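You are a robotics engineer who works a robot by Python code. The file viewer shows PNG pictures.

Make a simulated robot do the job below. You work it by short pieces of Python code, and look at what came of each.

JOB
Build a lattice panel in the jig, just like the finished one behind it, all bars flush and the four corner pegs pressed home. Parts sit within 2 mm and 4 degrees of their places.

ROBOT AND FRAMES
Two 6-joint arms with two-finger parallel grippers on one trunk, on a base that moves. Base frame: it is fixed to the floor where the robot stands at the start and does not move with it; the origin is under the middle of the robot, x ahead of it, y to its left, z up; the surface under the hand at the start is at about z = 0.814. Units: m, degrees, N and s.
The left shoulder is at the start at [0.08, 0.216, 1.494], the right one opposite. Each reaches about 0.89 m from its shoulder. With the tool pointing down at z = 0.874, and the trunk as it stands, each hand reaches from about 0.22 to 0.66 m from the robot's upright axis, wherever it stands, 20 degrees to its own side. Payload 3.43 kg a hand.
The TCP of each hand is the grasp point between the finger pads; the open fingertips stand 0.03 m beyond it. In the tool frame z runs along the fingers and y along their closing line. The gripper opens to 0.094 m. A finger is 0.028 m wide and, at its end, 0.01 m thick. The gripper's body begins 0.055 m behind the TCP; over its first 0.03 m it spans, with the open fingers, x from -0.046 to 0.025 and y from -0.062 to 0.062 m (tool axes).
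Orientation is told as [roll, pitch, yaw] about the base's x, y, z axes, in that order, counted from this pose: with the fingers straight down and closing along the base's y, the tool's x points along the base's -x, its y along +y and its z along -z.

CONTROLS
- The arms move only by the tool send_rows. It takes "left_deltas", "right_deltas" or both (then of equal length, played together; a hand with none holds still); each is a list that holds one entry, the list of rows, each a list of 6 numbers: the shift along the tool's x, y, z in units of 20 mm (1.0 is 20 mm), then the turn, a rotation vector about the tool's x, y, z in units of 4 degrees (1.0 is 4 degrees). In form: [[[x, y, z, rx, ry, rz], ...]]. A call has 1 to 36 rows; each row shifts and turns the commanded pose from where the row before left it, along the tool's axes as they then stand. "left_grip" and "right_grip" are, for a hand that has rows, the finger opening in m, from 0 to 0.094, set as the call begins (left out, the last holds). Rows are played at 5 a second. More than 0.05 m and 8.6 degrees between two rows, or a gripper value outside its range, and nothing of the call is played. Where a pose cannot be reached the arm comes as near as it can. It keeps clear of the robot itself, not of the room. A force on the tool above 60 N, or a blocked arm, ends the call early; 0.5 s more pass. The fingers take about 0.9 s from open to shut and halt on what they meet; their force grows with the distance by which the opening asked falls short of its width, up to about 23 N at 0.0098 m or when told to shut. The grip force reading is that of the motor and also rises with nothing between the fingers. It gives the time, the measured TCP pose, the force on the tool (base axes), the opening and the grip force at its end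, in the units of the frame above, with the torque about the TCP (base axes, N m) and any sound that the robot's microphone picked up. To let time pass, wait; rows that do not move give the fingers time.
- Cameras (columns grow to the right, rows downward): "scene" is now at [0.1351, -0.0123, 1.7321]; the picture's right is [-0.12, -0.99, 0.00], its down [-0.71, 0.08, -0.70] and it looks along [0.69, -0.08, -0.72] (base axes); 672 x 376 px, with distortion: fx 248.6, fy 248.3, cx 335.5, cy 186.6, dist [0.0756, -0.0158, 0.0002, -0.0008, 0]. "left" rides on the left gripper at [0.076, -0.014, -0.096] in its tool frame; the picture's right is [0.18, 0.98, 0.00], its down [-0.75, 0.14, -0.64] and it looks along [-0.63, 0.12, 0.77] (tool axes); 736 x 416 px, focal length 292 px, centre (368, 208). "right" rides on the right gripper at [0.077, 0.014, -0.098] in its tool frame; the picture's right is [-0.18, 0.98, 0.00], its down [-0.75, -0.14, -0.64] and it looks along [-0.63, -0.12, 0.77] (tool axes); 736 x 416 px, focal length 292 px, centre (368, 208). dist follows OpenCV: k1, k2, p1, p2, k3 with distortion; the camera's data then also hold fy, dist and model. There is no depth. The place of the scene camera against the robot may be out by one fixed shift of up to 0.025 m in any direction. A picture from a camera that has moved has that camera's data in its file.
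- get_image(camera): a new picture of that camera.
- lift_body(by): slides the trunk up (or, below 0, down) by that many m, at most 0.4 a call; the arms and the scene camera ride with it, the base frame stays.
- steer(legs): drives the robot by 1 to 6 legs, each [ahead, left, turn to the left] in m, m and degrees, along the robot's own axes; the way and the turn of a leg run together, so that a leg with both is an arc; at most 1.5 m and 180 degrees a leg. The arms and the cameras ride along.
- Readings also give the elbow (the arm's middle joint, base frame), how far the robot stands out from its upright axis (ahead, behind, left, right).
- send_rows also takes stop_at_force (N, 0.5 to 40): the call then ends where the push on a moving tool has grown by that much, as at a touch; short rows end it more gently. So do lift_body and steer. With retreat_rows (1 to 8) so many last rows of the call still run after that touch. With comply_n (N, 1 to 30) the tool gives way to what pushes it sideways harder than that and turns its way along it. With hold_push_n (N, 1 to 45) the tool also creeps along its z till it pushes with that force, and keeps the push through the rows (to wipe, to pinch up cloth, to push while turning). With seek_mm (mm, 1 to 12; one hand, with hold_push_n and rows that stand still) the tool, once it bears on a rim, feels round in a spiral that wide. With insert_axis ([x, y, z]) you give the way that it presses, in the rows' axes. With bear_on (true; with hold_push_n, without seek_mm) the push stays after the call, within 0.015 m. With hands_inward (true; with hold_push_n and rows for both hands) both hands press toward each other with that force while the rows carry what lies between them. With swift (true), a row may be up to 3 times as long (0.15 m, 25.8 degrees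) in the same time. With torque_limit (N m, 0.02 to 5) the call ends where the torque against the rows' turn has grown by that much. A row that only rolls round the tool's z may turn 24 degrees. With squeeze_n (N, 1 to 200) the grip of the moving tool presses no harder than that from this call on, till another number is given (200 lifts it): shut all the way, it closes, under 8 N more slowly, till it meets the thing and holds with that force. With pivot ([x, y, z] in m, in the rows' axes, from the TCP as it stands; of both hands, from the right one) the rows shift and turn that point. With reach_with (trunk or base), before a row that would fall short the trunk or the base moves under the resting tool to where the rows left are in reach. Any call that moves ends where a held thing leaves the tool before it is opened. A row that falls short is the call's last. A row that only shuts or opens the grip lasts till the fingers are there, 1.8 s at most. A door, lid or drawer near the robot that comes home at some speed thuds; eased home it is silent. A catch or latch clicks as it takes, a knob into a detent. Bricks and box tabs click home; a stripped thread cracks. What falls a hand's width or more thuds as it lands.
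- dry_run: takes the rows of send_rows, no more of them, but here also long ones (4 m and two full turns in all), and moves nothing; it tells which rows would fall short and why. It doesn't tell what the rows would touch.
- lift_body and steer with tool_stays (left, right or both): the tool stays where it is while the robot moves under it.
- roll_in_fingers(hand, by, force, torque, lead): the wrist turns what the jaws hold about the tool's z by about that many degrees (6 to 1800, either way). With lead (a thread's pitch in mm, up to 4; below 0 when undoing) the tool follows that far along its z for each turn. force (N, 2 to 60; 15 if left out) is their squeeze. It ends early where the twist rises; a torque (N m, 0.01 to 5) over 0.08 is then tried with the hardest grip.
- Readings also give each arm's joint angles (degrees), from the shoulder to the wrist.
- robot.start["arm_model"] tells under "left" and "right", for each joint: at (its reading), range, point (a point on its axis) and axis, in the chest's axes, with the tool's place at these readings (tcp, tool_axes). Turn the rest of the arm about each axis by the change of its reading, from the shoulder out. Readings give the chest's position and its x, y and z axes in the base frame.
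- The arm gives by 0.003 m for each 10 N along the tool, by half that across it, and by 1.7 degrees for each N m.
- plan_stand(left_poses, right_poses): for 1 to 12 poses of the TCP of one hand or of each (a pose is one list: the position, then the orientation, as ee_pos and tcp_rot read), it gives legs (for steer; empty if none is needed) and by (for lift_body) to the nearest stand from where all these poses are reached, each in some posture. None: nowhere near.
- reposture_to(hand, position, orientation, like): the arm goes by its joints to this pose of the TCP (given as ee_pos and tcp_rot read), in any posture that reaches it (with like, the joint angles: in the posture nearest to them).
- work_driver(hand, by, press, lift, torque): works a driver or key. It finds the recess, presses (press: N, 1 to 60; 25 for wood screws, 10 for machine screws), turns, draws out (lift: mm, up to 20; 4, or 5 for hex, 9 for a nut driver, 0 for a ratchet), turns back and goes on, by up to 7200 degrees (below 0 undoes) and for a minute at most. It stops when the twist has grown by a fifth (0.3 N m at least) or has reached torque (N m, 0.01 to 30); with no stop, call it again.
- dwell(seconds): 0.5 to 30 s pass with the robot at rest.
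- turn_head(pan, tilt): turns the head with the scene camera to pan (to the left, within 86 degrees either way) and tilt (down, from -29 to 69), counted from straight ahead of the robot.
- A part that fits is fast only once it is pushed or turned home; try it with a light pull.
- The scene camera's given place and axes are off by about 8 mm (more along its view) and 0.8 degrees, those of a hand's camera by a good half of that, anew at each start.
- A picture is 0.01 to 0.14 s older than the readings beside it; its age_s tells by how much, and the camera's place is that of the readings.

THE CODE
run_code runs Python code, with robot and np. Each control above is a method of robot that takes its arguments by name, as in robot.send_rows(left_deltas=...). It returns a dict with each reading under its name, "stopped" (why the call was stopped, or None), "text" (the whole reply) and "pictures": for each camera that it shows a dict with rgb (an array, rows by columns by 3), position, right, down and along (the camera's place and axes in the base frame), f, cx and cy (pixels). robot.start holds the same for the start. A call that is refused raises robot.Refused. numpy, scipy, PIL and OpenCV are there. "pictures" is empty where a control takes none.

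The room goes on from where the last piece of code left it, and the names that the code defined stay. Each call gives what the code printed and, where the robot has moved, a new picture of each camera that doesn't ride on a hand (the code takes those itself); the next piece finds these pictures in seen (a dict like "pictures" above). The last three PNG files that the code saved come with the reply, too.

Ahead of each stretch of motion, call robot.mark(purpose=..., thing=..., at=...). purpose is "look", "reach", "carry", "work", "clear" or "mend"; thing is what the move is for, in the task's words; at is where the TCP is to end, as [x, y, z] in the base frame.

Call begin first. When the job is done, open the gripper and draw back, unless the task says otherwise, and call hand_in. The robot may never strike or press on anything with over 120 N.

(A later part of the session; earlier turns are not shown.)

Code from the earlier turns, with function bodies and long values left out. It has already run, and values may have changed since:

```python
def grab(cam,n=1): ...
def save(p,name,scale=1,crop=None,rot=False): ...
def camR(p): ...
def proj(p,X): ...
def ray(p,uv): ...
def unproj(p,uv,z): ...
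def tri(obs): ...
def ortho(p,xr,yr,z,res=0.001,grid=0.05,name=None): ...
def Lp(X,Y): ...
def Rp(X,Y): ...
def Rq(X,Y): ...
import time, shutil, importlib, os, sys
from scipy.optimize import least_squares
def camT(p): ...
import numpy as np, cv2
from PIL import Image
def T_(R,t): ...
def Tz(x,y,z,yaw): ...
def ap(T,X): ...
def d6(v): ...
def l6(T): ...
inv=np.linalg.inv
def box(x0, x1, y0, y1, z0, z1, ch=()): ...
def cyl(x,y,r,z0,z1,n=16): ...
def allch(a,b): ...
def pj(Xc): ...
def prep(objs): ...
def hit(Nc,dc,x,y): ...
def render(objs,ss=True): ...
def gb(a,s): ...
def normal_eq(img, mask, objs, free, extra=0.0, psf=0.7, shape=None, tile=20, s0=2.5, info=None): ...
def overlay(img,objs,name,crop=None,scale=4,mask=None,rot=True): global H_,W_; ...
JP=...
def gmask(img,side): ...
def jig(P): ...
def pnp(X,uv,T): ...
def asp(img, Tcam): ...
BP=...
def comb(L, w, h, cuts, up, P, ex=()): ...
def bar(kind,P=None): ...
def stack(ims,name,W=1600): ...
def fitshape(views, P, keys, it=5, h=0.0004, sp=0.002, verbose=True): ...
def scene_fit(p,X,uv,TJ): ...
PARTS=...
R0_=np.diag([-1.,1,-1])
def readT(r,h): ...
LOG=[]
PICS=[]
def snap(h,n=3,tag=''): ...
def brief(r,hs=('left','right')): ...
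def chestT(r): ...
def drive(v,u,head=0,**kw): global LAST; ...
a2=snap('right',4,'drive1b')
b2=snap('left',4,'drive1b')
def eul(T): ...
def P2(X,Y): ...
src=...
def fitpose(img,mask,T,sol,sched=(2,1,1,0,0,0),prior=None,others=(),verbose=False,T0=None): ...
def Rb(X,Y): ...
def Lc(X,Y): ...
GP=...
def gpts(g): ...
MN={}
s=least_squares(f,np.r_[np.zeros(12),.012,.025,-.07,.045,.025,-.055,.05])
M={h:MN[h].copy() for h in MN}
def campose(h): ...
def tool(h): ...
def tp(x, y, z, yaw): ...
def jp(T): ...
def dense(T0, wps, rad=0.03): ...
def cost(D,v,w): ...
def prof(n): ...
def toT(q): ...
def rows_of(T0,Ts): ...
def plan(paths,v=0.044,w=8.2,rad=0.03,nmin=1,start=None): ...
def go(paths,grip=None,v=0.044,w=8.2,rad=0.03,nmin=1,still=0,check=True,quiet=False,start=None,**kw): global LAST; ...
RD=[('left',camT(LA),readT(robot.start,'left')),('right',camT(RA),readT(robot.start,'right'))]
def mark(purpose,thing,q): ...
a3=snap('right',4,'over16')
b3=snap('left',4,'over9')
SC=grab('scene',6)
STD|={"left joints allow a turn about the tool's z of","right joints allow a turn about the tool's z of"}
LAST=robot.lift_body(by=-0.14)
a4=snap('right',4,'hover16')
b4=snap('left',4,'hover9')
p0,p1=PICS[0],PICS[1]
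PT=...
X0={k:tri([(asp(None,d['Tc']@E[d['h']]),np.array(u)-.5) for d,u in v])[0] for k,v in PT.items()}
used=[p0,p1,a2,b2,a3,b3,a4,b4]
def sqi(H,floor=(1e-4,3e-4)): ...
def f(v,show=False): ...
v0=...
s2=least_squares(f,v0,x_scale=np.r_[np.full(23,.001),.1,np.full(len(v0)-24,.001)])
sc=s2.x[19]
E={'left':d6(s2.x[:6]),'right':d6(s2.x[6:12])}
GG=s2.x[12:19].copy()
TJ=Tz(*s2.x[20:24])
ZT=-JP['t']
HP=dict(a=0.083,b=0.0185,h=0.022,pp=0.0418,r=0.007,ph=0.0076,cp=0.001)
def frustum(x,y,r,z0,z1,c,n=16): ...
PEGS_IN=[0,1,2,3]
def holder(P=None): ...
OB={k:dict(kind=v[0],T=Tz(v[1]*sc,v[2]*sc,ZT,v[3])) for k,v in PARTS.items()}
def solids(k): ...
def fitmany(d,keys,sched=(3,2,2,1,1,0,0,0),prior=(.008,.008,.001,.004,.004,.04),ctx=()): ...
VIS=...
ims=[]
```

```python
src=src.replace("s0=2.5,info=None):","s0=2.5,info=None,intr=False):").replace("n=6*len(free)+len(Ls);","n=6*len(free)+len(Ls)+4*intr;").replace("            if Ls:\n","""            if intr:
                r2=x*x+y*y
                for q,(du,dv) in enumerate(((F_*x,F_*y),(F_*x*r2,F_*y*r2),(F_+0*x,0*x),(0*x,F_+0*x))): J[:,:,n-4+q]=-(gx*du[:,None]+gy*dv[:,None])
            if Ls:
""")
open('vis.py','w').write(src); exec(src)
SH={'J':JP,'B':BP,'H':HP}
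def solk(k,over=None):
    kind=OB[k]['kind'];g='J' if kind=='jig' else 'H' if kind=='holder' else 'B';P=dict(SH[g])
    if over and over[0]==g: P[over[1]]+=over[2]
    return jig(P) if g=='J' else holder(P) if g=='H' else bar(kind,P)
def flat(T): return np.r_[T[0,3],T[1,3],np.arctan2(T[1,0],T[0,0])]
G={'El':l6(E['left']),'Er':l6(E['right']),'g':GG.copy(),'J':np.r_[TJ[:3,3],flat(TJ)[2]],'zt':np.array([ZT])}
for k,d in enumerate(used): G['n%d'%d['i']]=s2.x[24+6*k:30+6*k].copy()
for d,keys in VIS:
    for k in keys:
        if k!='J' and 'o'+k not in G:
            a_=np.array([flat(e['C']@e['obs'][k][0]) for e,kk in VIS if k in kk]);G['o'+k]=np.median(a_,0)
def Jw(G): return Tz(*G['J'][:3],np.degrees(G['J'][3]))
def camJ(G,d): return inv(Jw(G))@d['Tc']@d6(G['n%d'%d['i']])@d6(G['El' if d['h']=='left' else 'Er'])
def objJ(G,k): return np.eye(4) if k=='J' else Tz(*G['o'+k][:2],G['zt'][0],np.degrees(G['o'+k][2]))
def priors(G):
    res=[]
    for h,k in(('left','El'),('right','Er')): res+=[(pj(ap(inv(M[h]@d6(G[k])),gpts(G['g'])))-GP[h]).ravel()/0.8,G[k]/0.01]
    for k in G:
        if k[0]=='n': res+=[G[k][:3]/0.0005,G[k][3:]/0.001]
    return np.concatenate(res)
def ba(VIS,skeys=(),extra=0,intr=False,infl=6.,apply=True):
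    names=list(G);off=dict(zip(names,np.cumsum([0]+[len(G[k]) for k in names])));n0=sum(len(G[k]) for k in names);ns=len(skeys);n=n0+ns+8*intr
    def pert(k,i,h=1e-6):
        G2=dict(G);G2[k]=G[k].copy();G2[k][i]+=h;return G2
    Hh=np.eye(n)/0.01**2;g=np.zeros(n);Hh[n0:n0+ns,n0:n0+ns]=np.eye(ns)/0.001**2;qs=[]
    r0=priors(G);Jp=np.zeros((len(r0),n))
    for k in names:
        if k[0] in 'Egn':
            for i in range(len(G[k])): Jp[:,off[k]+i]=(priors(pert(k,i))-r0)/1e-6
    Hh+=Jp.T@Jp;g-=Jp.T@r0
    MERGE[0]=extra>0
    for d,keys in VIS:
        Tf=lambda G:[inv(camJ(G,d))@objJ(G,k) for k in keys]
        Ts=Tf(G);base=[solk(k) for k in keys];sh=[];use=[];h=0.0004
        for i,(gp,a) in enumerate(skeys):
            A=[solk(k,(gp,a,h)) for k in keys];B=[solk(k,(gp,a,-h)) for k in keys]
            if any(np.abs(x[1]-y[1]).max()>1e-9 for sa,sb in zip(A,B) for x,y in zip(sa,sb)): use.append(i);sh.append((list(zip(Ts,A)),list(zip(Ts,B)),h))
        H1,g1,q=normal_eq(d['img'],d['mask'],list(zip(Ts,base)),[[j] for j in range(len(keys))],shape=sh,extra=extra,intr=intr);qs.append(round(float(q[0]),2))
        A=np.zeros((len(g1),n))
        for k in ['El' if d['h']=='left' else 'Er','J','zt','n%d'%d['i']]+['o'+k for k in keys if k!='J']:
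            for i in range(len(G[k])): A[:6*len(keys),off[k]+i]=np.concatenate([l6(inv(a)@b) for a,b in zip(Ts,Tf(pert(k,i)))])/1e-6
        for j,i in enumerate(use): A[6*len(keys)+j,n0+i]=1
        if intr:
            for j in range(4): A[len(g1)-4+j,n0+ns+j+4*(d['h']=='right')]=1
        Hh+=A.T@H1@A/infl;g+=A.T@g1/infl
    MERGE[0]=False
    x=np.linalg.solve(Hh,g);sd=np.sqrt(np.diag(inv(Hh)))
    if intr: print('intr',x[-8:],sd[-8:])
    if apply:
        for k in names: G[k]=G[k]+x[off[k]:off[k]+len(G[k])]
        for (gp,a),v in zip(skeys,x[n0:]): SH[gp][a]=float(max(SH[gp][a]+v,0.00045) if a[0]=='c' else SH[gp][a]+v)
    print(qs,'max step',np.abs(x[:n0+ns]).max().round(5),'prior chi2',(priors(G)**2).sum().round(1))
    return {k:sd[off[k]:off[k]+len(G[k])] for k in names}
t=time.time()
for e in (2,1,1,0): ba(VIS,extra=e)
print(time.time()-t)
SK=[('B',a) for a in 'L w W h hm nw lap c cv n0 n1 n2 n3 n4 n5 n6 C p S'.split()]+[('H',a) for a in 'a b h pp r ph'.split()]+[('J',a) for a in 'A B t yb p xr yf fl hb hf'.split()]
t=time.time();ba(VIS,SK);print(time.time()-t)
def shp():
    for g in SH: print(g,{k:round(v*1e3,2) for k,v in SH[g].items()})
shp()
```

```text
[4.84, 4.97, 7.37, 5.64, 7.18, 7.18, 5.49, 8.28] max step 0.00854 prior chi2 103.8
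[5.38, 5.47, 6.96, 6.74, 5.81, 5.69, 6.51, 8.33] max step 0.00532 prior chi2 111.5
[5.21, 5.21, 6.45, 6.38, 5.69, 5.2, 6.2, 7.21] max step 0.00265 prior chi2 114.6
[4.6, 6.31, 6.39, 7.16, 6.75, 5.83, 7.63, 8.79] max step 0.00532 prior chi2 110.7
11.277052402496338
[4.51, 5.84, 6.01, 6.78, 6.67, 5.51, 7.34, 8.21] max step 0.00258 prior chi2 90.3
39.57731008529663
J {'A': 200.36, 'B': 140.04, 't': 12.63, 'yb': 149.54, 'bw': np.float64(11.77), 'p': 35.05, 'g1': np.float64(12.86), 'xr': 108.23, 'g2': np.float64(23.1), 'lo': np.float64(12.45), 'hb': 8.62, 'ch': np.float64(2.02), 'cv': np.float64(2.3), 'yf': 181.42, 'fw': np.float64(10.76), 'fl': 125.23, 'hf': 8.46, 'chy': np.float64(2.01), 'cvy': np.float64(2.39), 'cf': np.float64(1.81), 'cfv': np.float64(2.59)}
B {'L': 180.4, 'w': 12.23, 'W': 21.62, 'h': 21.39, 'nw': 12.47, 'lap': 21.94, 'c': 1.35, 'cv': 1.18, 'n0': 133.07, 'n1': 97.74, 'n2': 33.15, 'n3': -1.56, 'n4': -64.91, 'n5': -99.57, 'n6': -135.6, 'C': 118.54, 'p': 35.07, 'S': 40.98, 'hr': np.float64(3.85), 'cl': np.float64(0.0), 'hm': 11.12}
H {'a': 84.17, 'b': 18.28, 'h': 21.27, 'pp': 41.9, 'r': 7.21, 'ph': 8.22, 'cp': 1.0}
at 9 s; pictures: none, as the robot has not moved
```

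```python
t=time.time()
for i in range(3): ba(VIS,SK)
sd=ba(VIS,SK+[('J',a) for a in 'bw g1 g2 lo ch cv fw chy cvy cf cfv'.split()])
ba(VIS,intr=True,apply=False);shp()
for k in G: print(k,(G[k]*1e3).round(2),(sd[k]*1e3).round(2))
print(time.time()-t)
```

```text
[4.45, 5.51, 5.5, 6.55, 5.79, 4.97, 7.13, 7.8] max step 0.00137 prior chi2 82.9
[4.44, 5.38, 5.3, 6.46, 5.39, 4.61, 7.1, 7.69] max step 0.0006 prior chi2 79.4
[4.42, 5.33, 5.19, 6.42, 5.28, 4.51, 7.06, 7.57] max step 0.00033 prior chi2 78.5
[4.41, 5.32, 5.15, 6.41, 5.25, 4.47, 7.05, 7.46] max step 0.00031 prior chi2 77.9
intr [ 0.0045 -0.0003  0.0006  0.0055  0.0023  0.0007 -0.0008  0.0045] [0.0018 0.0006 0.0009 0.0018 0.0019 0.0005 0.0008 0.0017]
[4.39, 5.32, 5.08, 6.38, 5.24, 4.44, 7.04, 7.37] max step 0.00445 prior chi2 77.9
J {'A': 199.78, 'B': 139.57, 't': 12.64, 'yb': 149.01, 'bw': 11.5, 'p': 34.94, 'g1': 12.76, 'xr': 107.87, 'g2': 22.87, 'lo': 12.53, 'hb': 8.6, 'ch': 2.04, 'cv': 2.25, 'yf': 180.79, 'fw': 10.92, 'fl': 124.8, 'hf': 8.39, 'chy': 1.87, 'cvy': 2.45, 'cf': 1.91, 'cfv': 2.46}
B {'L': 179.76, 'w': 12.19, 'W': 21.41, 'h': 20.57, 'nw': 12.56, 'lap': 22.17, 'c': 1.56, 'cv': 1.26, 'n0': 133.69, 'n1': 98.8, 'n2': 34.68, 'n3': -0.1, 'n4': -64.01, 'n5': -98.96, 'n6': -133.97, 'C': 118.75, 'p': 34.91, 'S': 40.99, 'hr': np.float64(3.85), 'cl': np.float64(0.0), 'hm': 10.42}
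H {'a': 84.71, 'b': 18.0, 'h': 20.22, 'pp': 41.96, 'r': 7.32, 'ph': 8.81, 'cp': 1.0}
El [ 3.41 -1.93 -9.58  3.66  4.59 -1.09] [0.16 0.19 0.4  0.8  0.74 0.71]
Er [-1.88 -1.96 14.64  1.24  2.77  6.94] [0.14 0.18 0.37 0.82 0.72 0.66]
g [ 13.35  22.98 -61.33  39.16  21.45 -52.93  46.55] [0.16 0.53 0.43 0.39 0.22 0.5  0.46]
J [ 613.23 -316.53  810.36 -261.53] [0.27 0.23 0.41 0.58]
zt [-14.28] [0.13]
n0 [-0.08 -0.62 -1.12  0.33  0.08  1.14] [0.31 0.28 0.26 0.74 0.69 0.59]
n1 [-0.76  0.15  0.29 -0.45 -0.86 -0.01] [0.35 0.37 0.35 0.78 0.74 0.64]
n4 [ 0.79 -0.22  0.33 -0.25  0.21  1.13] [0.29 0.31 0.27 0.76 0.68 0.56]
n5 [-0.54  0.13  0.62  0.14 -0.99 -1.24] [0.3  0.3  0.28 0.8  0.67 0.6 ]
n6 [ 0.35 -0.46 -0.04  0.36 -0.4  -0.06] [0.34 0.37 0.34 0.83 0.78 0.67]
n7 [ 0.18 -0.35  0.27  0.17  0.59  0.56] [0.35 0.35 0.34 0.78 0.73 0.68]
n8 [-0.15  0.45  0.08 -0.34 -0.21 -1.33] [0.32 0.32 0.3  0.83 0.81 0.63]
n9 [-0.38  0.46 -0.79  0.52 -0.01 -0.14] [0.32 0.3  0.29 0.82 0.73 0.69]
o13 [  182.1     52.93 -1570.45] [0.14 0.16 0.79]
o15 [   7.77 -315.65    0.45] [0.31 0.15 1.6 ]
o14 [ 233.29 -346.62 1570.11] [0.18 0.23 0.8 ]
oH [ 179.87 -334.65   -0.25] [0.17 0.17 1.04]
o8 [-120.56  434.47 1645.34] [0.2  0.23 1.2 ]
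o11 [   3.61  373.64 1567.46] [0.16 0.21 0.74]
o6 [   -1.42   736.69 -1568.48] [0.67 0.45 4.24]
o16 [ 208.35 -536.03   55.35] [0.26 0.26 0.96]
o9 [ 123.46  410.61 1543.56] [0.2  0.22 0.75]
o10 [  63.34  367.18 1417.9 ] [0.18 0.31 0.81]
o12 [ -49.98  335.3  1855.12] [0.17 0.24 2.88]
175.5846836566925
at 9 s; pictures: none, as the robot has not moved
```

```python
for k in JP: JP[k]=float(JP[k]*1.0015)
JP.update(p=0.035,xr=0.108)
BP.update(L=0.18,C=0.119,p=0.035,S=0.041,n0=.134,n1=.099,n2=.035,n3=0.,n4=-.064,n5=-.099,n6=-.134,h=0.0204,hm=0.0102,w=0.0121,W=0.0216)
for i in range(2): ba(VIS)
def adopt():
    global TJ,ZT,E,MT
    TJ=Jw(G);ZT=float(G['zt'][0]);E={'left':d6(G['El']),'right':d6(G['Er'])};MT={h:M[h]@E[h] for h in E}
    for k in OB:
        if 'o'+k in G and not OB[k].get('moved'): OB[k]['T']=objJ(G,k)
adopt();print(eul(TJ),ZT,eul(OB['16']['T']),eul(OB['9']['T']))
def vtool(d): return TJ@camJ(G,d)@inv(MT[d['h']])
print(jp(vtool(a4)),jp(tool('right')),jp(readT(LAST,'right')))
x,y,yaw=flat(OB['16']['T']);yaw=np.degrees(yaw);ZG=ZT+0.005+0.03
mark('reach','frame rail',(x,y,ZG))
r=go({'right':[(x,y,0.06,yaw),(x,y,ZG,yaw)]},v=0.022,start={'right':vtool(a4)})
g1=snap('right',2,'at16');save(g1['img'],'a.png',1.5,rot=True)
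```

```text
[4.89, 5.73, 5.47, 6.75, 5.3, 4.6, 7.18, 7.48] max step 0.00119 prior chi2 82.1
[4.44, 5.27, 5.1, 6.43, 5.29, 4.55, 7.06, 7.17] max step 0.00049 prior chi2 80.6
[ 613.22 -316.58  810.15    0.      0.    -14.99] -0.014055534162794776 [ 208.44 -536.47  -14.06    0.      0.      3.17] [123.59 411.02 -14.06   0.     0.    88.45]
[ 191.65 -541.65  109.05    0.02   -0.12    3.17] [ 191.14 -541.04  108.82    0.1    -0.12    3.12] [ 191.74 -540.62  109.65    0.1    -0.1     3.19]
DRY: right hand would fall short: row 5, 6 (row 5: the arm is stretched; short by 0.011 m and 0.0 degrees; the last pose is in reach with the trunk moved by -0.05 m; with reach_with the robot looks for a place from which the rows are in reach)
Traceback (most recent call last):
  File "code25", line 16, in <module>
    r=go({'right':[(x,y,0.06,yaw),(x,y,ZG,yaw)]},v=0.022,start={'right':vtool(a4)})
  File "code19", line 50, in go
    if 'every row is in reach' not in t or 'short' in t: print('DRY:',t); raise RuntimeError('not in reach')
                                                                          ^^^^^^^^^^^^^^^^^^^^^^^^^^^^^^^^^^
RuntimeError: not in reach
at 9 s; pictures: scene
```

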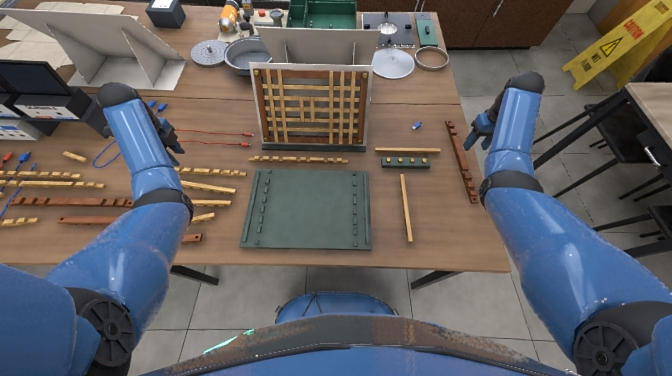

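```python
def lift(by,**kw):
    global LAST
    LAST=robot.lift_body(by=by,**kw);LOG.append(LAST);print('chest',LAST['chest position'],LAST['stopped'])
def meas(h):
    A=tool(h);B=readT(LAST,h);return A@d6(l6(inv(A)@B)*np.array([.5,.5,.5,.3,.3,.3]))
def addpic(d,keys,extra=(1,0,0)):
    G['n%d'%d['i']]=np.zeros(6);d['keys']=keys
def fitcam(d,keys,held=None,sched=(1,0,0,0),prior=(.0007,.0012),infl=6.):
    # refine the camera's pose against fixed objects (jig frame); held: (solids,T_cam) is masked out
    C0=d.get('C0',inv(TJ)@d['Tc']@E[d['h']]);C=C0.copy();Pm=np.diag(1/np.array([prior[0]]*3+[prior[1]]*3)**2);mask=d['mask']
    if held is not None: mask=mask|(cv2.dilate((render([(held[1],held[0])],False)[0]>0).astype(np.uint8),np.ones((9,9),np.uint8))>0)
    for e in sched:
        MERGE[0]=e>0;Ci=inv(C)
        Hh,g,q=normal_eq(d['img'],mask,[(Ci,[])]+[(Ci@OB[k]['T'],solids(k)) for k in keys],[list(range(len(keys)+1))],extra=e)
        A=np.array([l6(C@d6(-np.eye(6)[i]*1e-6)@Ci) for i in range(6)]).T/1e-6
        Hc=A.T@Hh@A/infl;C=C@d6(np.linalg.solve(Hc+Pm,A.T@g/infl-Pm@l6(inv(C0)@C)))
    MERGE[0]=False;d['C']=C;d['q']=q;d['cov']=inv(Hc+Pm);return TJ@C@inv(MT[d['h']])
mark('reach','frame rail',(x,y,ZG))
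lift(-0.045)
g0=snap('right',3,'low16');T=fitcam(g0,['16','14','H']);print(jp(T),jp(meas('right')),g0['q'])
r=go({'right':[(x,y,0.045,yaw),(x,y,ZG,yaw)]},v=0.016,start={'right':T})
g1=snap('right',3,'at16');T=fitcam(g1,['16','14','H']);print(jp(T),jp(meas('right')),g1['q'])
overlay(g1['img'],[(inv(g1['C'])@OB[k]['T'],solids(k)) for k in('16','14','H')],'a.png',crop=(150,0,736,300),scale=2,mask=g1['mask']);Image.open('a.png').save('a.png')
```

```text
chest [0.1561, -0.3009, 1.3099] None
[ 192.1  -541.98   63.6     0.07   -0.07    3.19] [ 192.16 -542.24   63.45    0.1    -0.03    3.13] (np.float64(4.568790329935475), 10485)
right rows 4 at [ 209.22 -537.12   20.79    0.03   -0.01    3.12] aim [ 208.44 -536.47   20.94    3.17] F [0.3, -0.2, 0.5] M [0.02, 0.0, 0.0] w 0.0464 0.1 q [20.7, 50.3, 0.0, 33.6, 0.0, -83.8, -23.7]
[ 208.82 -536.11   21.73   -0.02   -0.1     3.15] [ 209.35 -536.81   20.77    0.05   -0.04    3.14] (np.float64(3.8039998966351085), 8183)
at 12 s; pictures: scene, a.png
```

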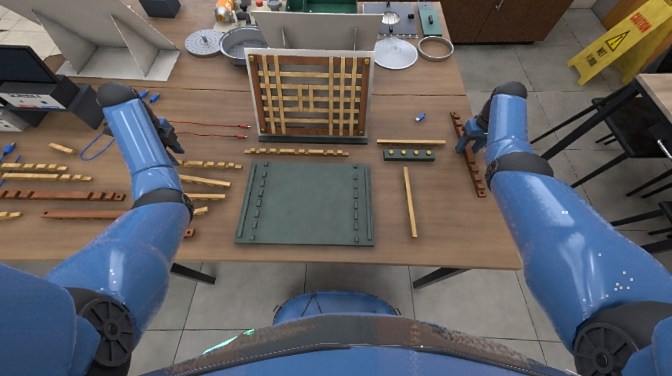

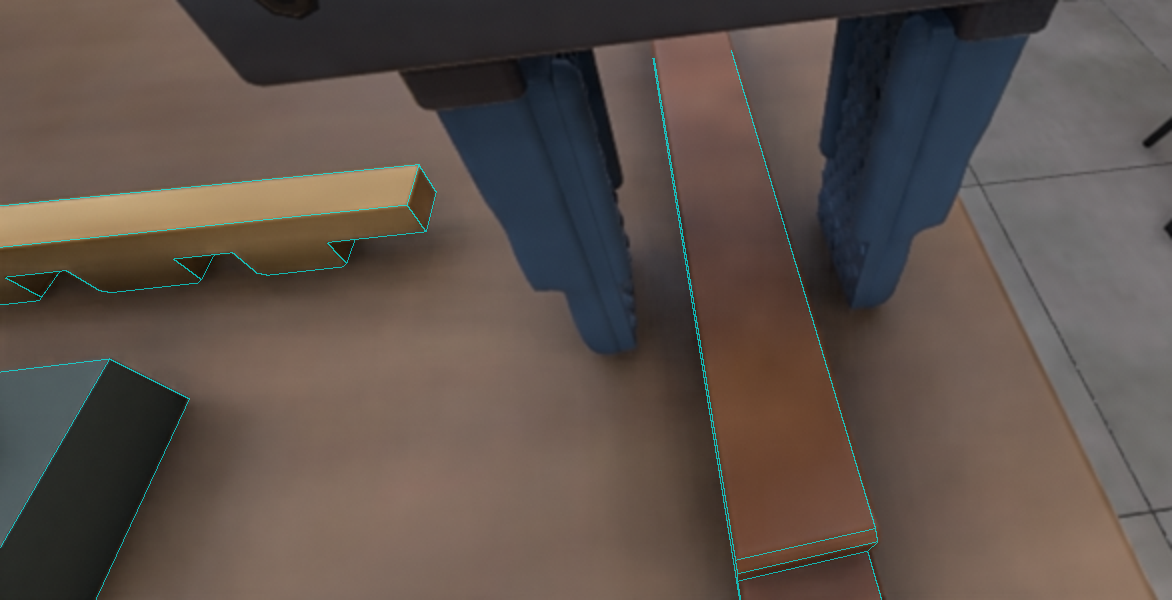

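```python
def grip(h,w,n=1,**kw):
    global LAST
    LAST=robot.send_rows(**{h+'_deltas':[[[0.]*6]*n],h+'_grip':float(w)},**kw);LOG.append(LAST)
    extra=[l for l in LAST['text'].split('\n') if l.split(':')[0] not in STD]
    print('grip',h,LAST[h+'_gripper_width'],LAST[h+'_grip_force'],'F',LAST[h+'_force'],'M',LAST[h+'_ft_torque'],LAST['stopped'],extra or '')
grip('right',0.0)
g2=snap('right',3,'held16');save(g2['img'],'b.png',1.5,(200,0,600,300),rot=True)
mark('carry','frame rail',(0.108,0,0.035))
r=go({'right':[(x,y,0.085,yaw),(0.10,-0.36,0.10,45),(0.108,-0.15,0.105,88),(0.108,0,0.105,90)]},rad=0.05,v=0.04,start={'right':T})
g3=snap('right',4,'hoverJ16');save(g3['img'],'a.png',2,rot=True)
```

```text
grip right 0.0216 22.9 F [0.7, 0.3, 0.3] M [0.01, -0.03, -0.03] None ['left_mean force: [0.02, 0.06, -0.05]', 'right_mean force: [0.24, 0.07, 0.22]']
DRY: right hand would fall short: row 7, 8 (row 7: joint 5 at its end (1 is at the shoulder); short by 0.036 m and 7.0 degrees; another posture of the arm reaches the last pose; with reach_with the robot looks for a place from which the rows are in reach)
Traceback (most recent call last):
  File "code27", line 10, in <module>
    r=go({'right':[(x,y,0.085,yaw),(0.10,-0.36,0.10,45),(0.108,-0.15,0.105,88),(0.108,0,0.105,90)]},rad=0.05,v=0.04,start={'right':T})
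  File "code19", line 50, in go
    if 'every row is in reach' not in t or 'short' in t: print('DRY:',t); raise RuntimeError('not in reach')
                                                                          ^^^^^^^^^^^^^^^^^^^^^^^^^^^^^^^^^^
RuntimeError: not in reach
at 13 s; pictures: scene, b.png
```

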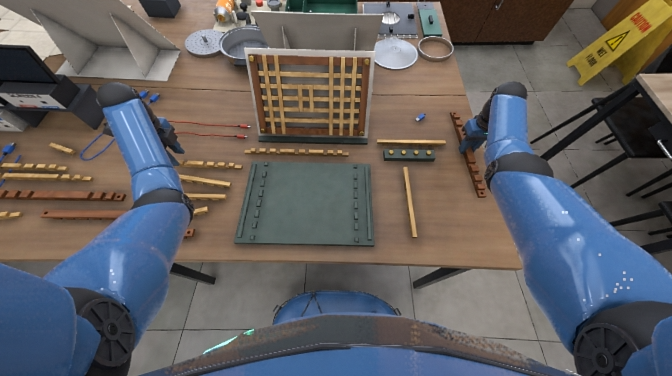

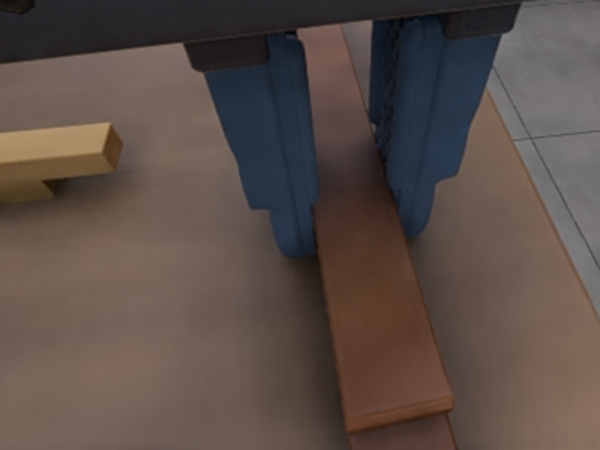

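```python
STD|={'left_mean force','right_mean force'}
def reach(h,x,y,z,stand,chest):
    sv,su=stand[0]+0.08,stand[1]+(0.2156 if h=='left' else -0.2156);r=np.hypot(x-sv,y-su);H=chest-(TJ[2,3]+z+0.205);D=np.hypot(r,H)
    if D>0.6837: return dict(r=r,D=D,elev=None)
    a=np.arccos((0.3196**2+D*D-0.3641**2)/(2*0.3196*D));return dict(r=round(r,3),D=round(D,3),elev=round(np.degrees(a-np.arctan2(H,r)),1),q1=round(np.degrees(np.arctan2(y-su,x-sv)),1))
mark('carry','frame rail',(0.108,0,0.035))
lift(0.07)
r=go({'right':[(0.10,-0.36,0.095,45),(0.108,-0.15,0.105,88),(0.108,0,0.105,90)]},rad=0.08,v=0.04,start={'right':meas('right')})
g3=snap('right',4,'hoverJ16');save(g3['img'],'a.png',2,rot=True)
```

```text
chest [0.1555, -0.3016, 1.3783] None
right rows 16 at [109.88   1.49 104.17  -0.06   0.4   89.92] aim [108.   0. 105.  90.] F [0.7, 1.0, -0.1] M [-0.01, -0.05, -0.04] w 0.0216 22.4 q [-34.2, 38.1, 0.0, 59.2, -0.3, -97.4, -55.8]
at 18 s; pictures: scene, a.png
```

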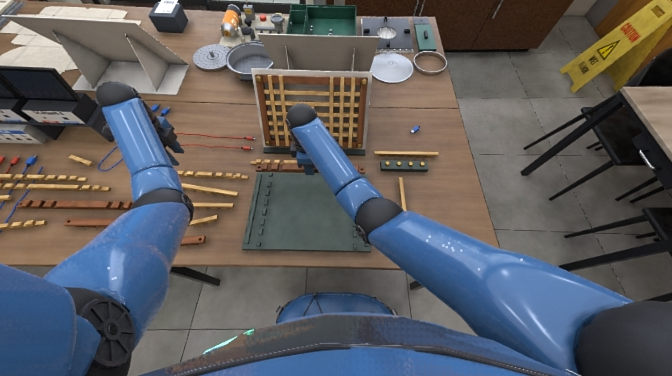

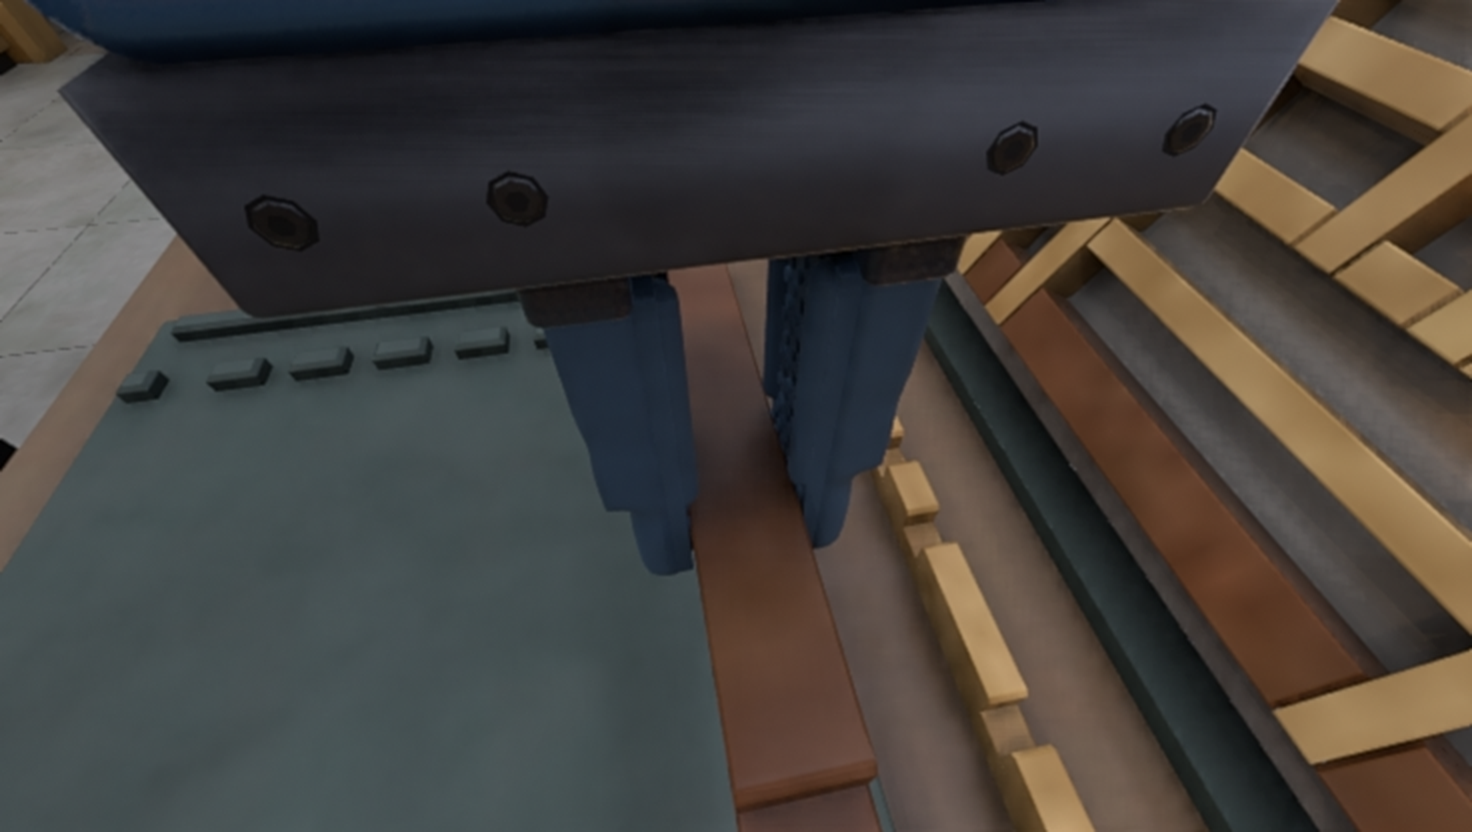

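```python
def inhand(d,k,Tb0,prior=(.001,.0005,.001,.004,.006,.004),sched=(1,0,0,0)):
    # Tb0: bar in tool frame
    Ci=inv(MT[d['h']]);T,Hh,q=fitpose(d['img'],d['mask'],Ci@Tb0,solids(k),sched,prior=prior);return MT[d['h']]@T,q
def bt(Tb): return eul(T_(R0_,[0,0,0])@Tb)   # bar in the upright hand frame
OB['16']['moved']=True
Tb0=inv(T)@TJ@OB['16']['T'];print('pre-grip',bt(Tb0))
for d in (g1,g2,g3):
    Tb,q=inhand(d,'16',Tb0);print(d['tag'],bt(Tb),q)
held=(solids('16'),inv(MT['right'])@Tb)
Tv=fitcam(g3,['J','13'],held);print(jp(Tv),jp(meas('right')),g3['q'],np.sqrt(np.diag(g3['cov']))*1e3)
print('bar in jig',eul(inv(TJ)@Tv@Tb))
def show(d,keys,held=None,name='a.png',crop=(100,0,736,300),scale=2.2):
    im=overlay(d['img'],[(inv(d['C'])@OB[k]['T'],solids(k)) for k in keys]+([(held[1],held[0])] if held else []),None,crop=crop,scale=scale,mask=d['mask']);Image.fromarray(im).save(name)
show(g3,['J','13'],held)
```

```text
pre-grip [ -0.46  -0.32 -35.79   0.02   0.1    0.03]
at16 [ -0.53  -0.63 -37.55   0.33   0.77  -0.05] (np.float64(3.529864973131983), 3494)
held16 [ -0.63   0.06 -36.9    0.38   0.58   0.1 ] (np.float64(3.5979704151344736), 2371)
hoverJ16 [ -0.75  -0.28 -34.1   -0.34   0.27  -0.14] (np.float64(2.9873602131962342), 2265)
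[108.51   0.13 103.94   0.06   0.43  89.9 ] [108.9    1.78 104.31  -0.1    0.37  89.94] (np.float64(3.811266900391998), 6173) [0.2278 0.2396 0.1505 0.9734 0.758  0.4099]
bar in jig [108.74  -0.88  69.85  -0.28   0.7   89.75]
at 18 s; pictures: a.png
```

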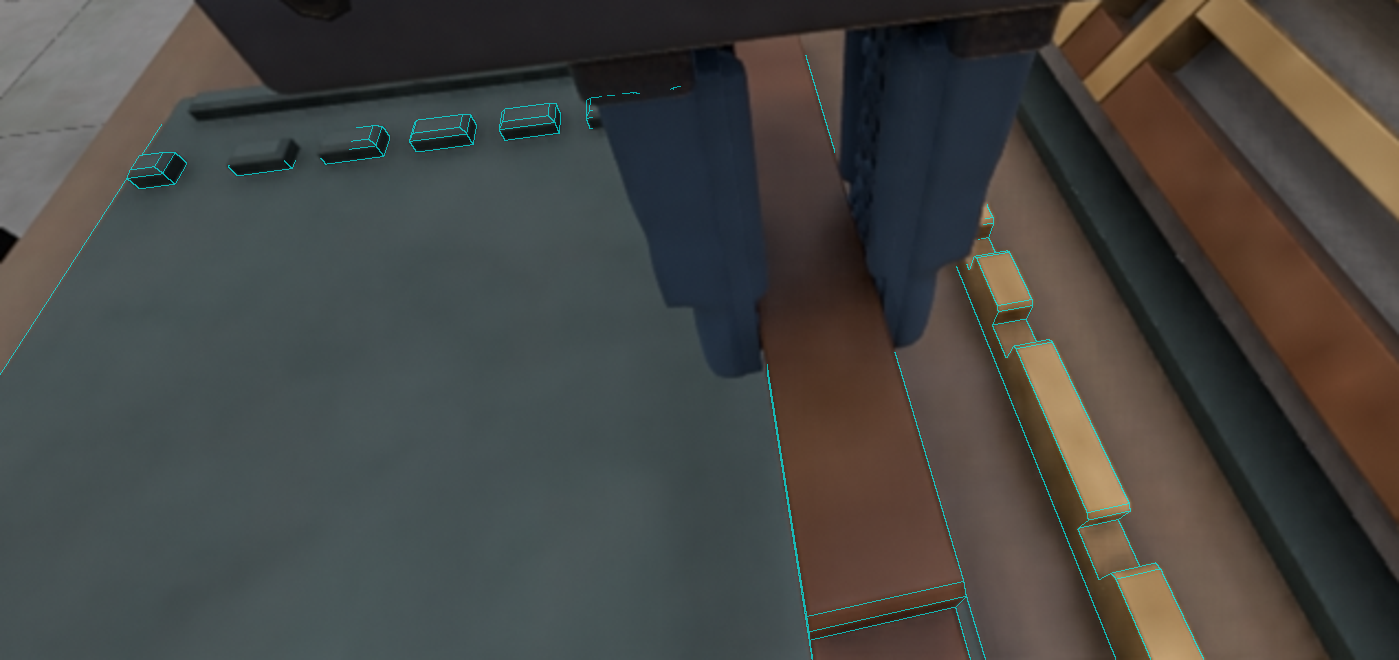

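```python
def gmask(img,side,w=0.094):
    a=gb(np.asarray(img,np.float32),0.8);r,g,b=a[...,0],a[...,1],a[...,2]
    m=(b>1.12*g+1)&(b>1.3*r)
    m=cv2.morphologyEx(m.astype(np.uint8),cv2.MORPH_CLOSE,np.ones((5,5),np.uint8))
    poly={'left':[(143,313),(184,245),(533,285),(566,351),(592,416),(86,416),(105,355)],'right':[(131,311),(606,257),(704,370),(736,416),(66,416)]}[side]
    cv2.fillPoly(m,[np.array(poly,np.int32)],1);Ci=inv(MT[side])
    for s_ in(1,-1):
        V=box(-0.016,0.018,*sorted([s_*(w/2+0.002),s_*(w/2+0.024)]),-0.068 if w>0.07 else -0.056,-0.046)[2]
        cv2.fillConvexPoly(m,cv2.convexHull(np.round(pj(ap(Ci,V))).astype(np.int32)),1)
    return cv2.dilate(m,np.ones((7,7),np.uint8))>0
def snap(h,n=3,tag=''):
    p=grab(h,n);d=dict(h=h,img=p['rgb'],Tc=camT(p),mask=gmask(p['rgb'],h,LAST[h+'_gripper_width']),r=LAST,tag=tag,i=len(PICS));PICS.append(d);return d
Tb=T_(R0_,[0,0,0])@Tz(-0.0005,0,-0.0354,0);held=(solids('16'),inv(MT['right'])@Tb)
r=go({'right':[(0.108,0.0005,0.0354+0.012,90)]},v=0.02,start={'right':Tv})
g4=snap('right',3,'low16J');Tv=fitcam(g4,['J','13'],held);print(jp(Tv),jp(meas('right')),g4['q'],np.sqrt(np.diag(g4['cov']))*1e3)
show(g4,['J','13'],held,crop=(0,0,736,300),scale=2)
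m_=gmask(b4['img'],'left',0.036)
Image.fromarray(np.hstack([np.where(mm[...,None],d['img']*.5+100,d['img'])[::-1,::-1] for d,mm in((g4,g4['mask']),(b4,m_))]).astype(np.uint8)).save('b.png')
```

```text
right rows 4 at [110.03   2.44  47.52   0.01  -0.1   89.94] aim [108.    0.5  47.4  90. ] F [0.3, 0.1, 0.1] M [0.0, 0.01, -0.01] w 0.0216 23.2 q [-34.0, 39.1, 0.0, 47.2, 0.1, -86.2, -55.9]
[108.88   0.88  47.13   0.11  -0.18  90.05] [108.87   2.07  46.93   0.01  -0.13  89.98] (np.float64(5.322272688892188), 7758) [0.1871 0.1769 0.1256 0.9355 0.6528 0.3597]
at 19 s; pictures: scene, a.png, b.png
```

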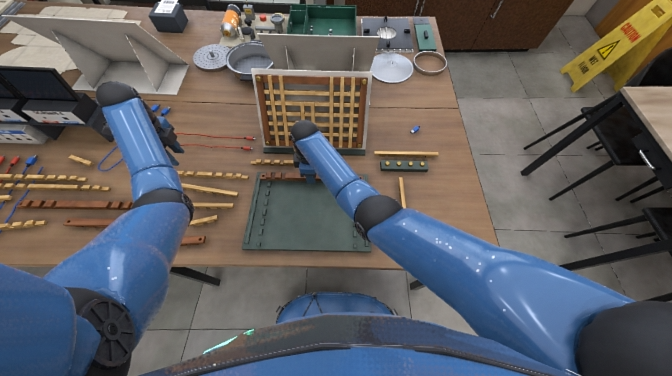

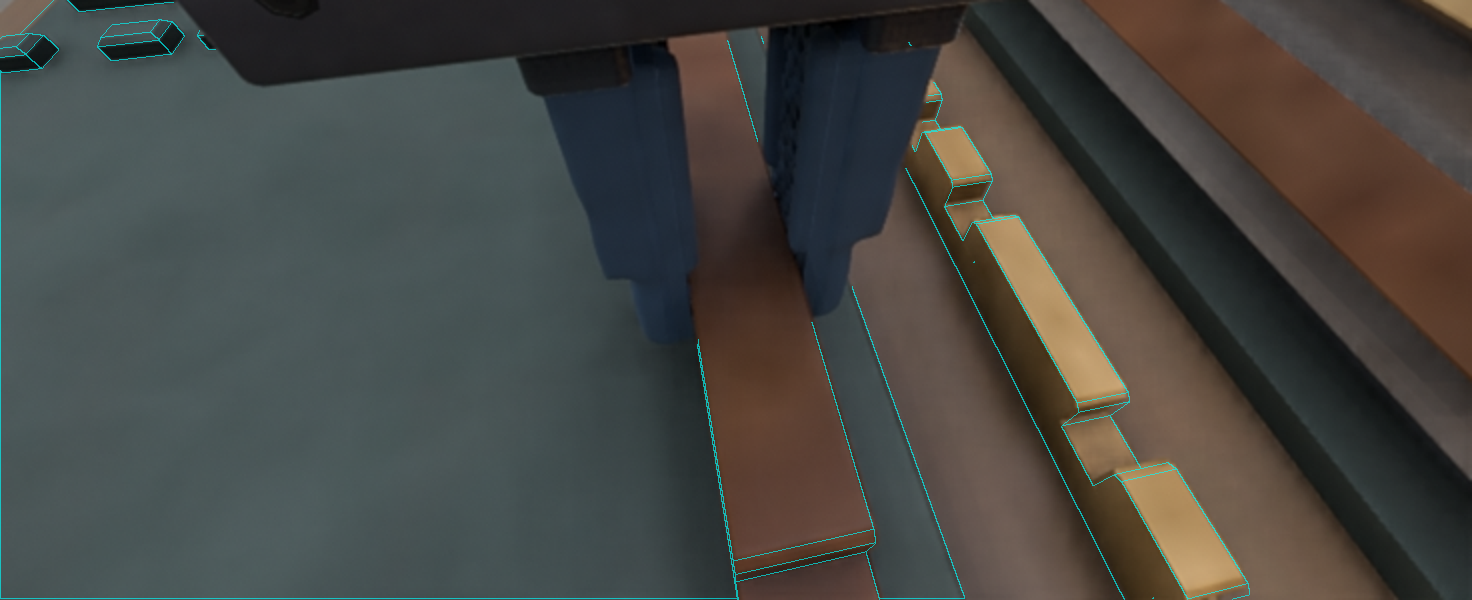

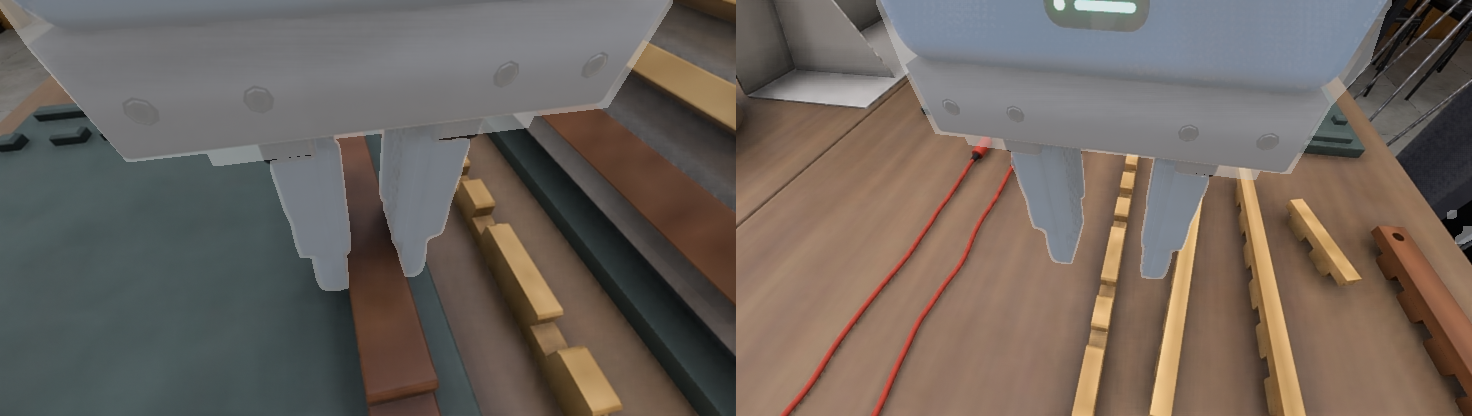

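```python
def gmask(img,side,w=0.094):
    a=gb(np.asarray(img,np.float32),0.8);r,g,b=a[...,0],a[...,1],a[...,2]
    m=(b>1.12*g+1)&(b>1.3*r)
    m=cv2.morphologyEx(m.astype(np.uint8),cv2.MORPH_CLOSE,np.ones((5,5),np.uint8))
    poly={'left':[(143,313),(184,245),(533,285),(566,351),(592,416),(86,416),(105,355)],'right':[(131,311),(606,257),(704,370),(736,416),(66,416)]}[side]
    cv2.fillPoly(m,[np.array(poly,np.int32)],1);Ci=inv(MT[side])
    for s_ in(1,-1):
        V=box(-0.014,0.019,*sorted([s_*(w/2),s_*(w/2+0.015)]),-0.068 if w>0.07 else -0.056,-0.042)[2]
        cv2.fillConvexPoly(m,cv2.convexHull(np.round(pj(ap(Ci,V))).astype(np.int32)),1)
    return cv2.dilate(m,np.ones((7,7),np.uint8))>0
r=go({'right':[(0.1081,0.0005,0.043,90),(0.1081,0.0005,0.0325,90)]},v=0.003,rad=0.002,start={'right':Tv},stop_at_force=7)
print(r['text'])
g5=snap('right',3,'seat16');Tv=fitcam(g5,['J','13'],held);print(jp(Tv),jp(meas('right')),g5['q'])
```

```text
right rows 7 at [109.44   1.31  36.33   0.06  -0.64  90.03] aim [108.1   0.5  32.5  90. ] F [-0.6, 1.3, 3.9] M [0.2, -0.03, -0.02] w 0.0216 23.0 q [-33.9, 39.6, 0.0, 44.1, 0.5, -83.3, -56.1]
time: 20.5
left_ee_pos: [0.8368, 0.0577, 0.9456]
left_tcp_rot: [-0.2, 0.3, -106.7]
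left_force: [0.0, -0.5, 1.0]
left_ft_torque: [-0.02, 0.02, 0.0]
left_gripper_width: 0.0362
left_grip_force: 0.0
left_joint angles: [32.1, 38.9, 0.0, 63.1, -0.4, -102.0, -124.0]
left_elbow: [0.5335, -0.0353, 1.1193]
right_ee_pos: [0.7174, -0.3418, 0.8462]
right_tcp_rot: [0.0, -0.6, 75.1]
right_force: [-0.6, 1.3, 3.9]
right_ft_torque: [0.2, -0.03, -0.02]
right_gripper_width: 0.0216
right_grip_force: 23.0
right_joint angles: [-33.9, 39.6, 0.0, 44.1, 0.5, -83.3, -56.1]
right_elbow: [0.4216, -0.4467, 1.1247]
right joints allow a turn about the tool's z of: [220.0, -110.0]
trunk travel left (down, up): [-0.71, 0.13]
robot x, y, heading: [0.1568, -0.3025, -15.1]
stands out: [0.619, 0.387, 0.626, 0.351]
chest position: [0.1551, -0.3001, 1.3787]
chest axes: [[0.9663, -0.2573, 0.0002], [0.2573, 0.9663, -0.0001], [-0.0001, 0.0001, 1.0]]
head pan, tilt: [0.0, 61.9]
[108.74   1.14  35.18   0.07  -0.59  90.23] [108.3    1.95  36.19   0.04  -0.63  90.05] (np.float64(5.646783520529674), 7874)
at 21 s; pictures: scene
```

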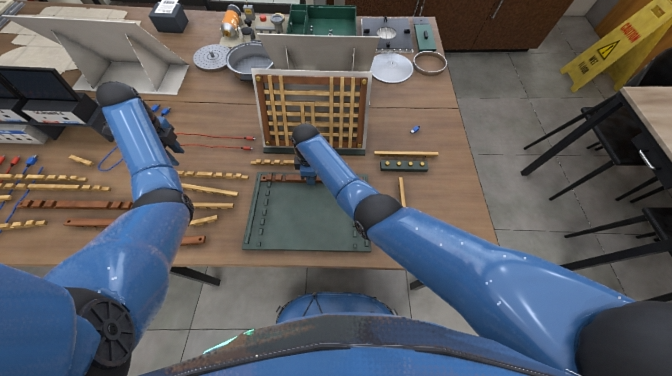

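```python
for d in (g4,g5):
    Tb_,q=inhand(d,'16',Tb,prior=(.001,.0005,.0005,.002,.01,.004));print(d['tag'],bt(Tb_),q)
lb=snap('left',3,'obs');S_=grab('scene',4)
ims=[np.clip(d['img'][0:300,250:550][::-1,::-1],0,255).astype(np.uint8) for d in (g4,g5)]+[np.clip(lb['img'][100:400,0:500][::-1,::-1],0,255).astype(np.uint8)]
Image.fromarray(np.hstack(ims)).resize((1650,450),Image.BICUBIC).save('a.png')
save(S_,'b.png',8,(235,150,385,215))
```

```text
low16J [ -0.87  -0.04 -35.61   0.04   1.07  -0.12] (np.float64(3.621757661970973), 2360)
seat16 [ -0.9   -0.1  -35.91   0.08   1.55  -0.14] (np.float64(3.622500161981568), 2376)
at 21 s; pictures: a.png, b.png
```

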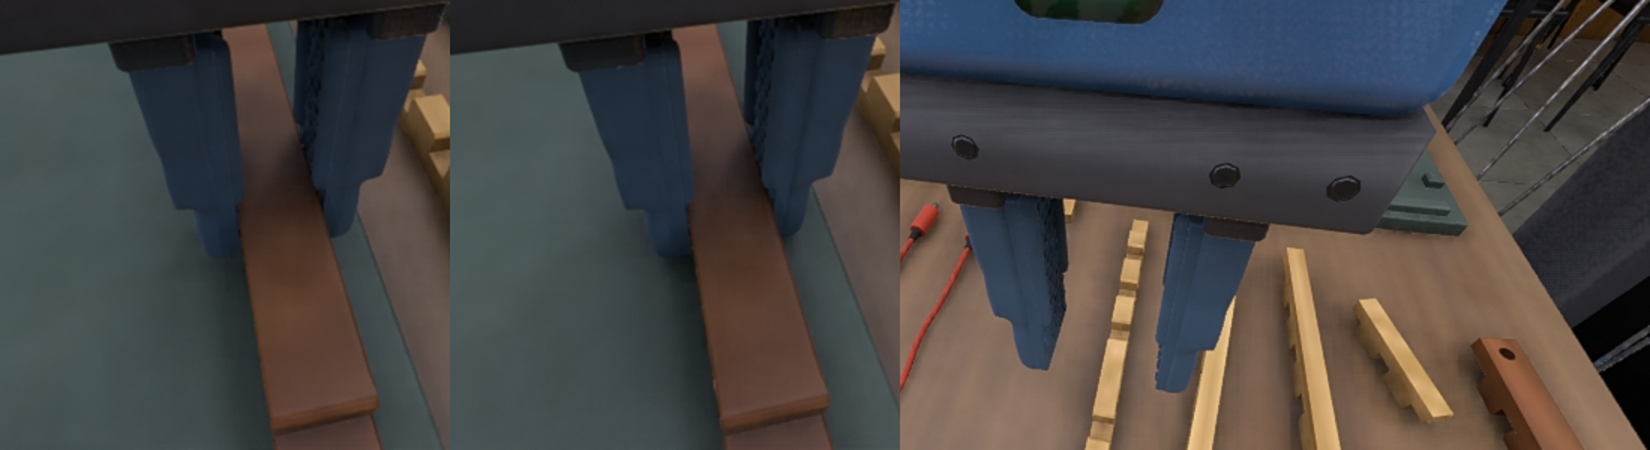

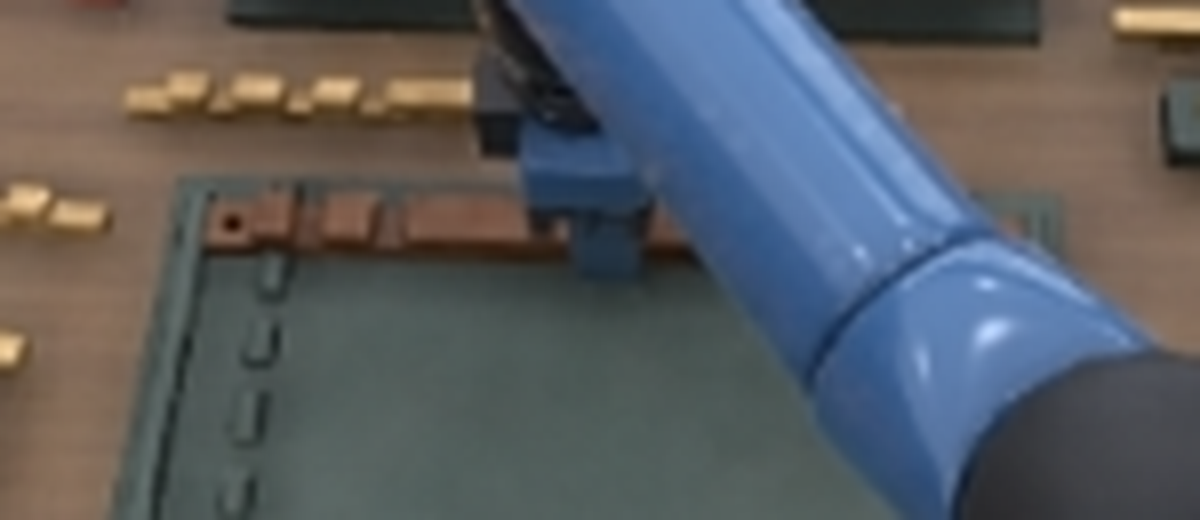

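```python
OB['16']['T']=Tz(0.108,0,0,90)
mark('clear','frame rail',(-0.066,-0.5,0.19))
grip('right',0.04)
g6=snap('right',3,'open16')
Tv=fitcam(g6,['J','13'],(solids('16'),inv(MT['right'])@Tb));T6,_,q=fitpose(g6['img'],g6['mask'],inv(g6['C'])@OB['16']['T'],solids('16'),(1,0,0),prior=(.001,.001,.0005,.002,.01,.004));print('rail',eul(g6['C']@T6),q)
lb=snap('left',3,'hover9b');Tl=fitcam(lb,['9','10','11','12','8']);print(jp(Tl),jp(meas('left')),lb['q'])
x,y,yaw=flat(OB['9']['T']);yaw=np.degrees(yaw)-180
R=plan({'right':[(0.108,0,0.10,90),(-0.066,-0.5,0.19,45,0,-25)],'left':[(x,y,0.07,yaw),(x,y,ZG,yaw)]},rad=0.04,start={'left':Tl})
print(len(R['right']),robot.dry_run(right_deltas=[R['right']],left_deltas=[R['left']])['text'])
```

```text
grip right 0.0403 0.0 F [0.4, -0.9, 1.1] M [-0.07, 0.01, 0.03] None 
rail [108.43  -0.5   -0.71   0.01   1.22  89.95] (np.float64(3.450991253624683), 3563)
[120.47 420.   134.31  -0.08   0.35 -91.69] [120.23 419.23 134.95  -0.12   0.28 -91.72] (np.float64(7.618553998006121), 12728)
16 right hand would fall short: row 10, 11, 12, 13, 14, 15 (row 10: joint 5 at its end (1 is at the shoulder); short by 0.011 m and 1.0 degrees; the last pose is in reach with the trunk moved by 0.05 m; with reach_with the robot looks for a place from which the rows are in reach)
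at 22 s; pictures: scene
```

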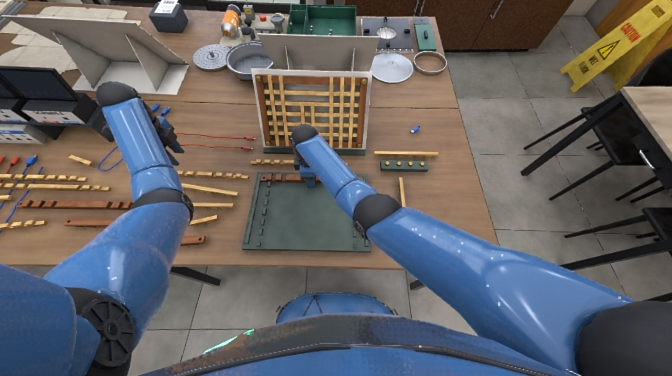

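```python
mark('reach','long bar with middle notches (left hand); the right hand draws back',(x,y,ZG))
r=go({'right':[(0.108,0,0.095,90),(-0.05,-0.48,0.125,35,0,-25)],'left':[(x,y,0.07,yaw),(x,y,ZG,yaw)]},rad=0.04,start={'left':Tl})
l1=snap('left',3,'at9');Tl=fitcam(l1,['9','10','11','12','8']);print(jp(Tl),jp(meas('left')),l1['q'])
show(l1,['9','10','11','12','8'],crop=(0,0,600,300),scale=2)
ro=snap('right',3,'park');save(ro['img'],'b.png',1.6,rot=True)
```

```text
right rows 15 at [ -51.83 -482.07  122.56    0.01  -25.23   34.61] aim [ -50. -480.  125.   35.    0.  -25.] F [-0.5, 0.8, -0.2] M [-0.02, -0.04, -0.01] w 0.0404 0.0 q [41.4, -3.0, 0.0, 118.6, 25.7, -107.3, -66.4]
left rows 15 at [125.69 409.05  20.22   0.27  -0.31 -91.69] aim [123.59 411.02  20.94 -91.55] F [0.6, 0.4, 0.3] M [0.0, 0.01, 0.01] w 0.0362 0.1 q [31.3, 41.6, 0.0, 37.4, 0.4, -79.1, -123.1]
[124.71 410.14  20.36   0.32  -0.27 -91.69] [124.96 408.99  20.43   0.28  -0.28 -91.7 ] (np.float64(4.938322926069061), 13579)
at 26 s; pictures: scene, a.png, b.png
```

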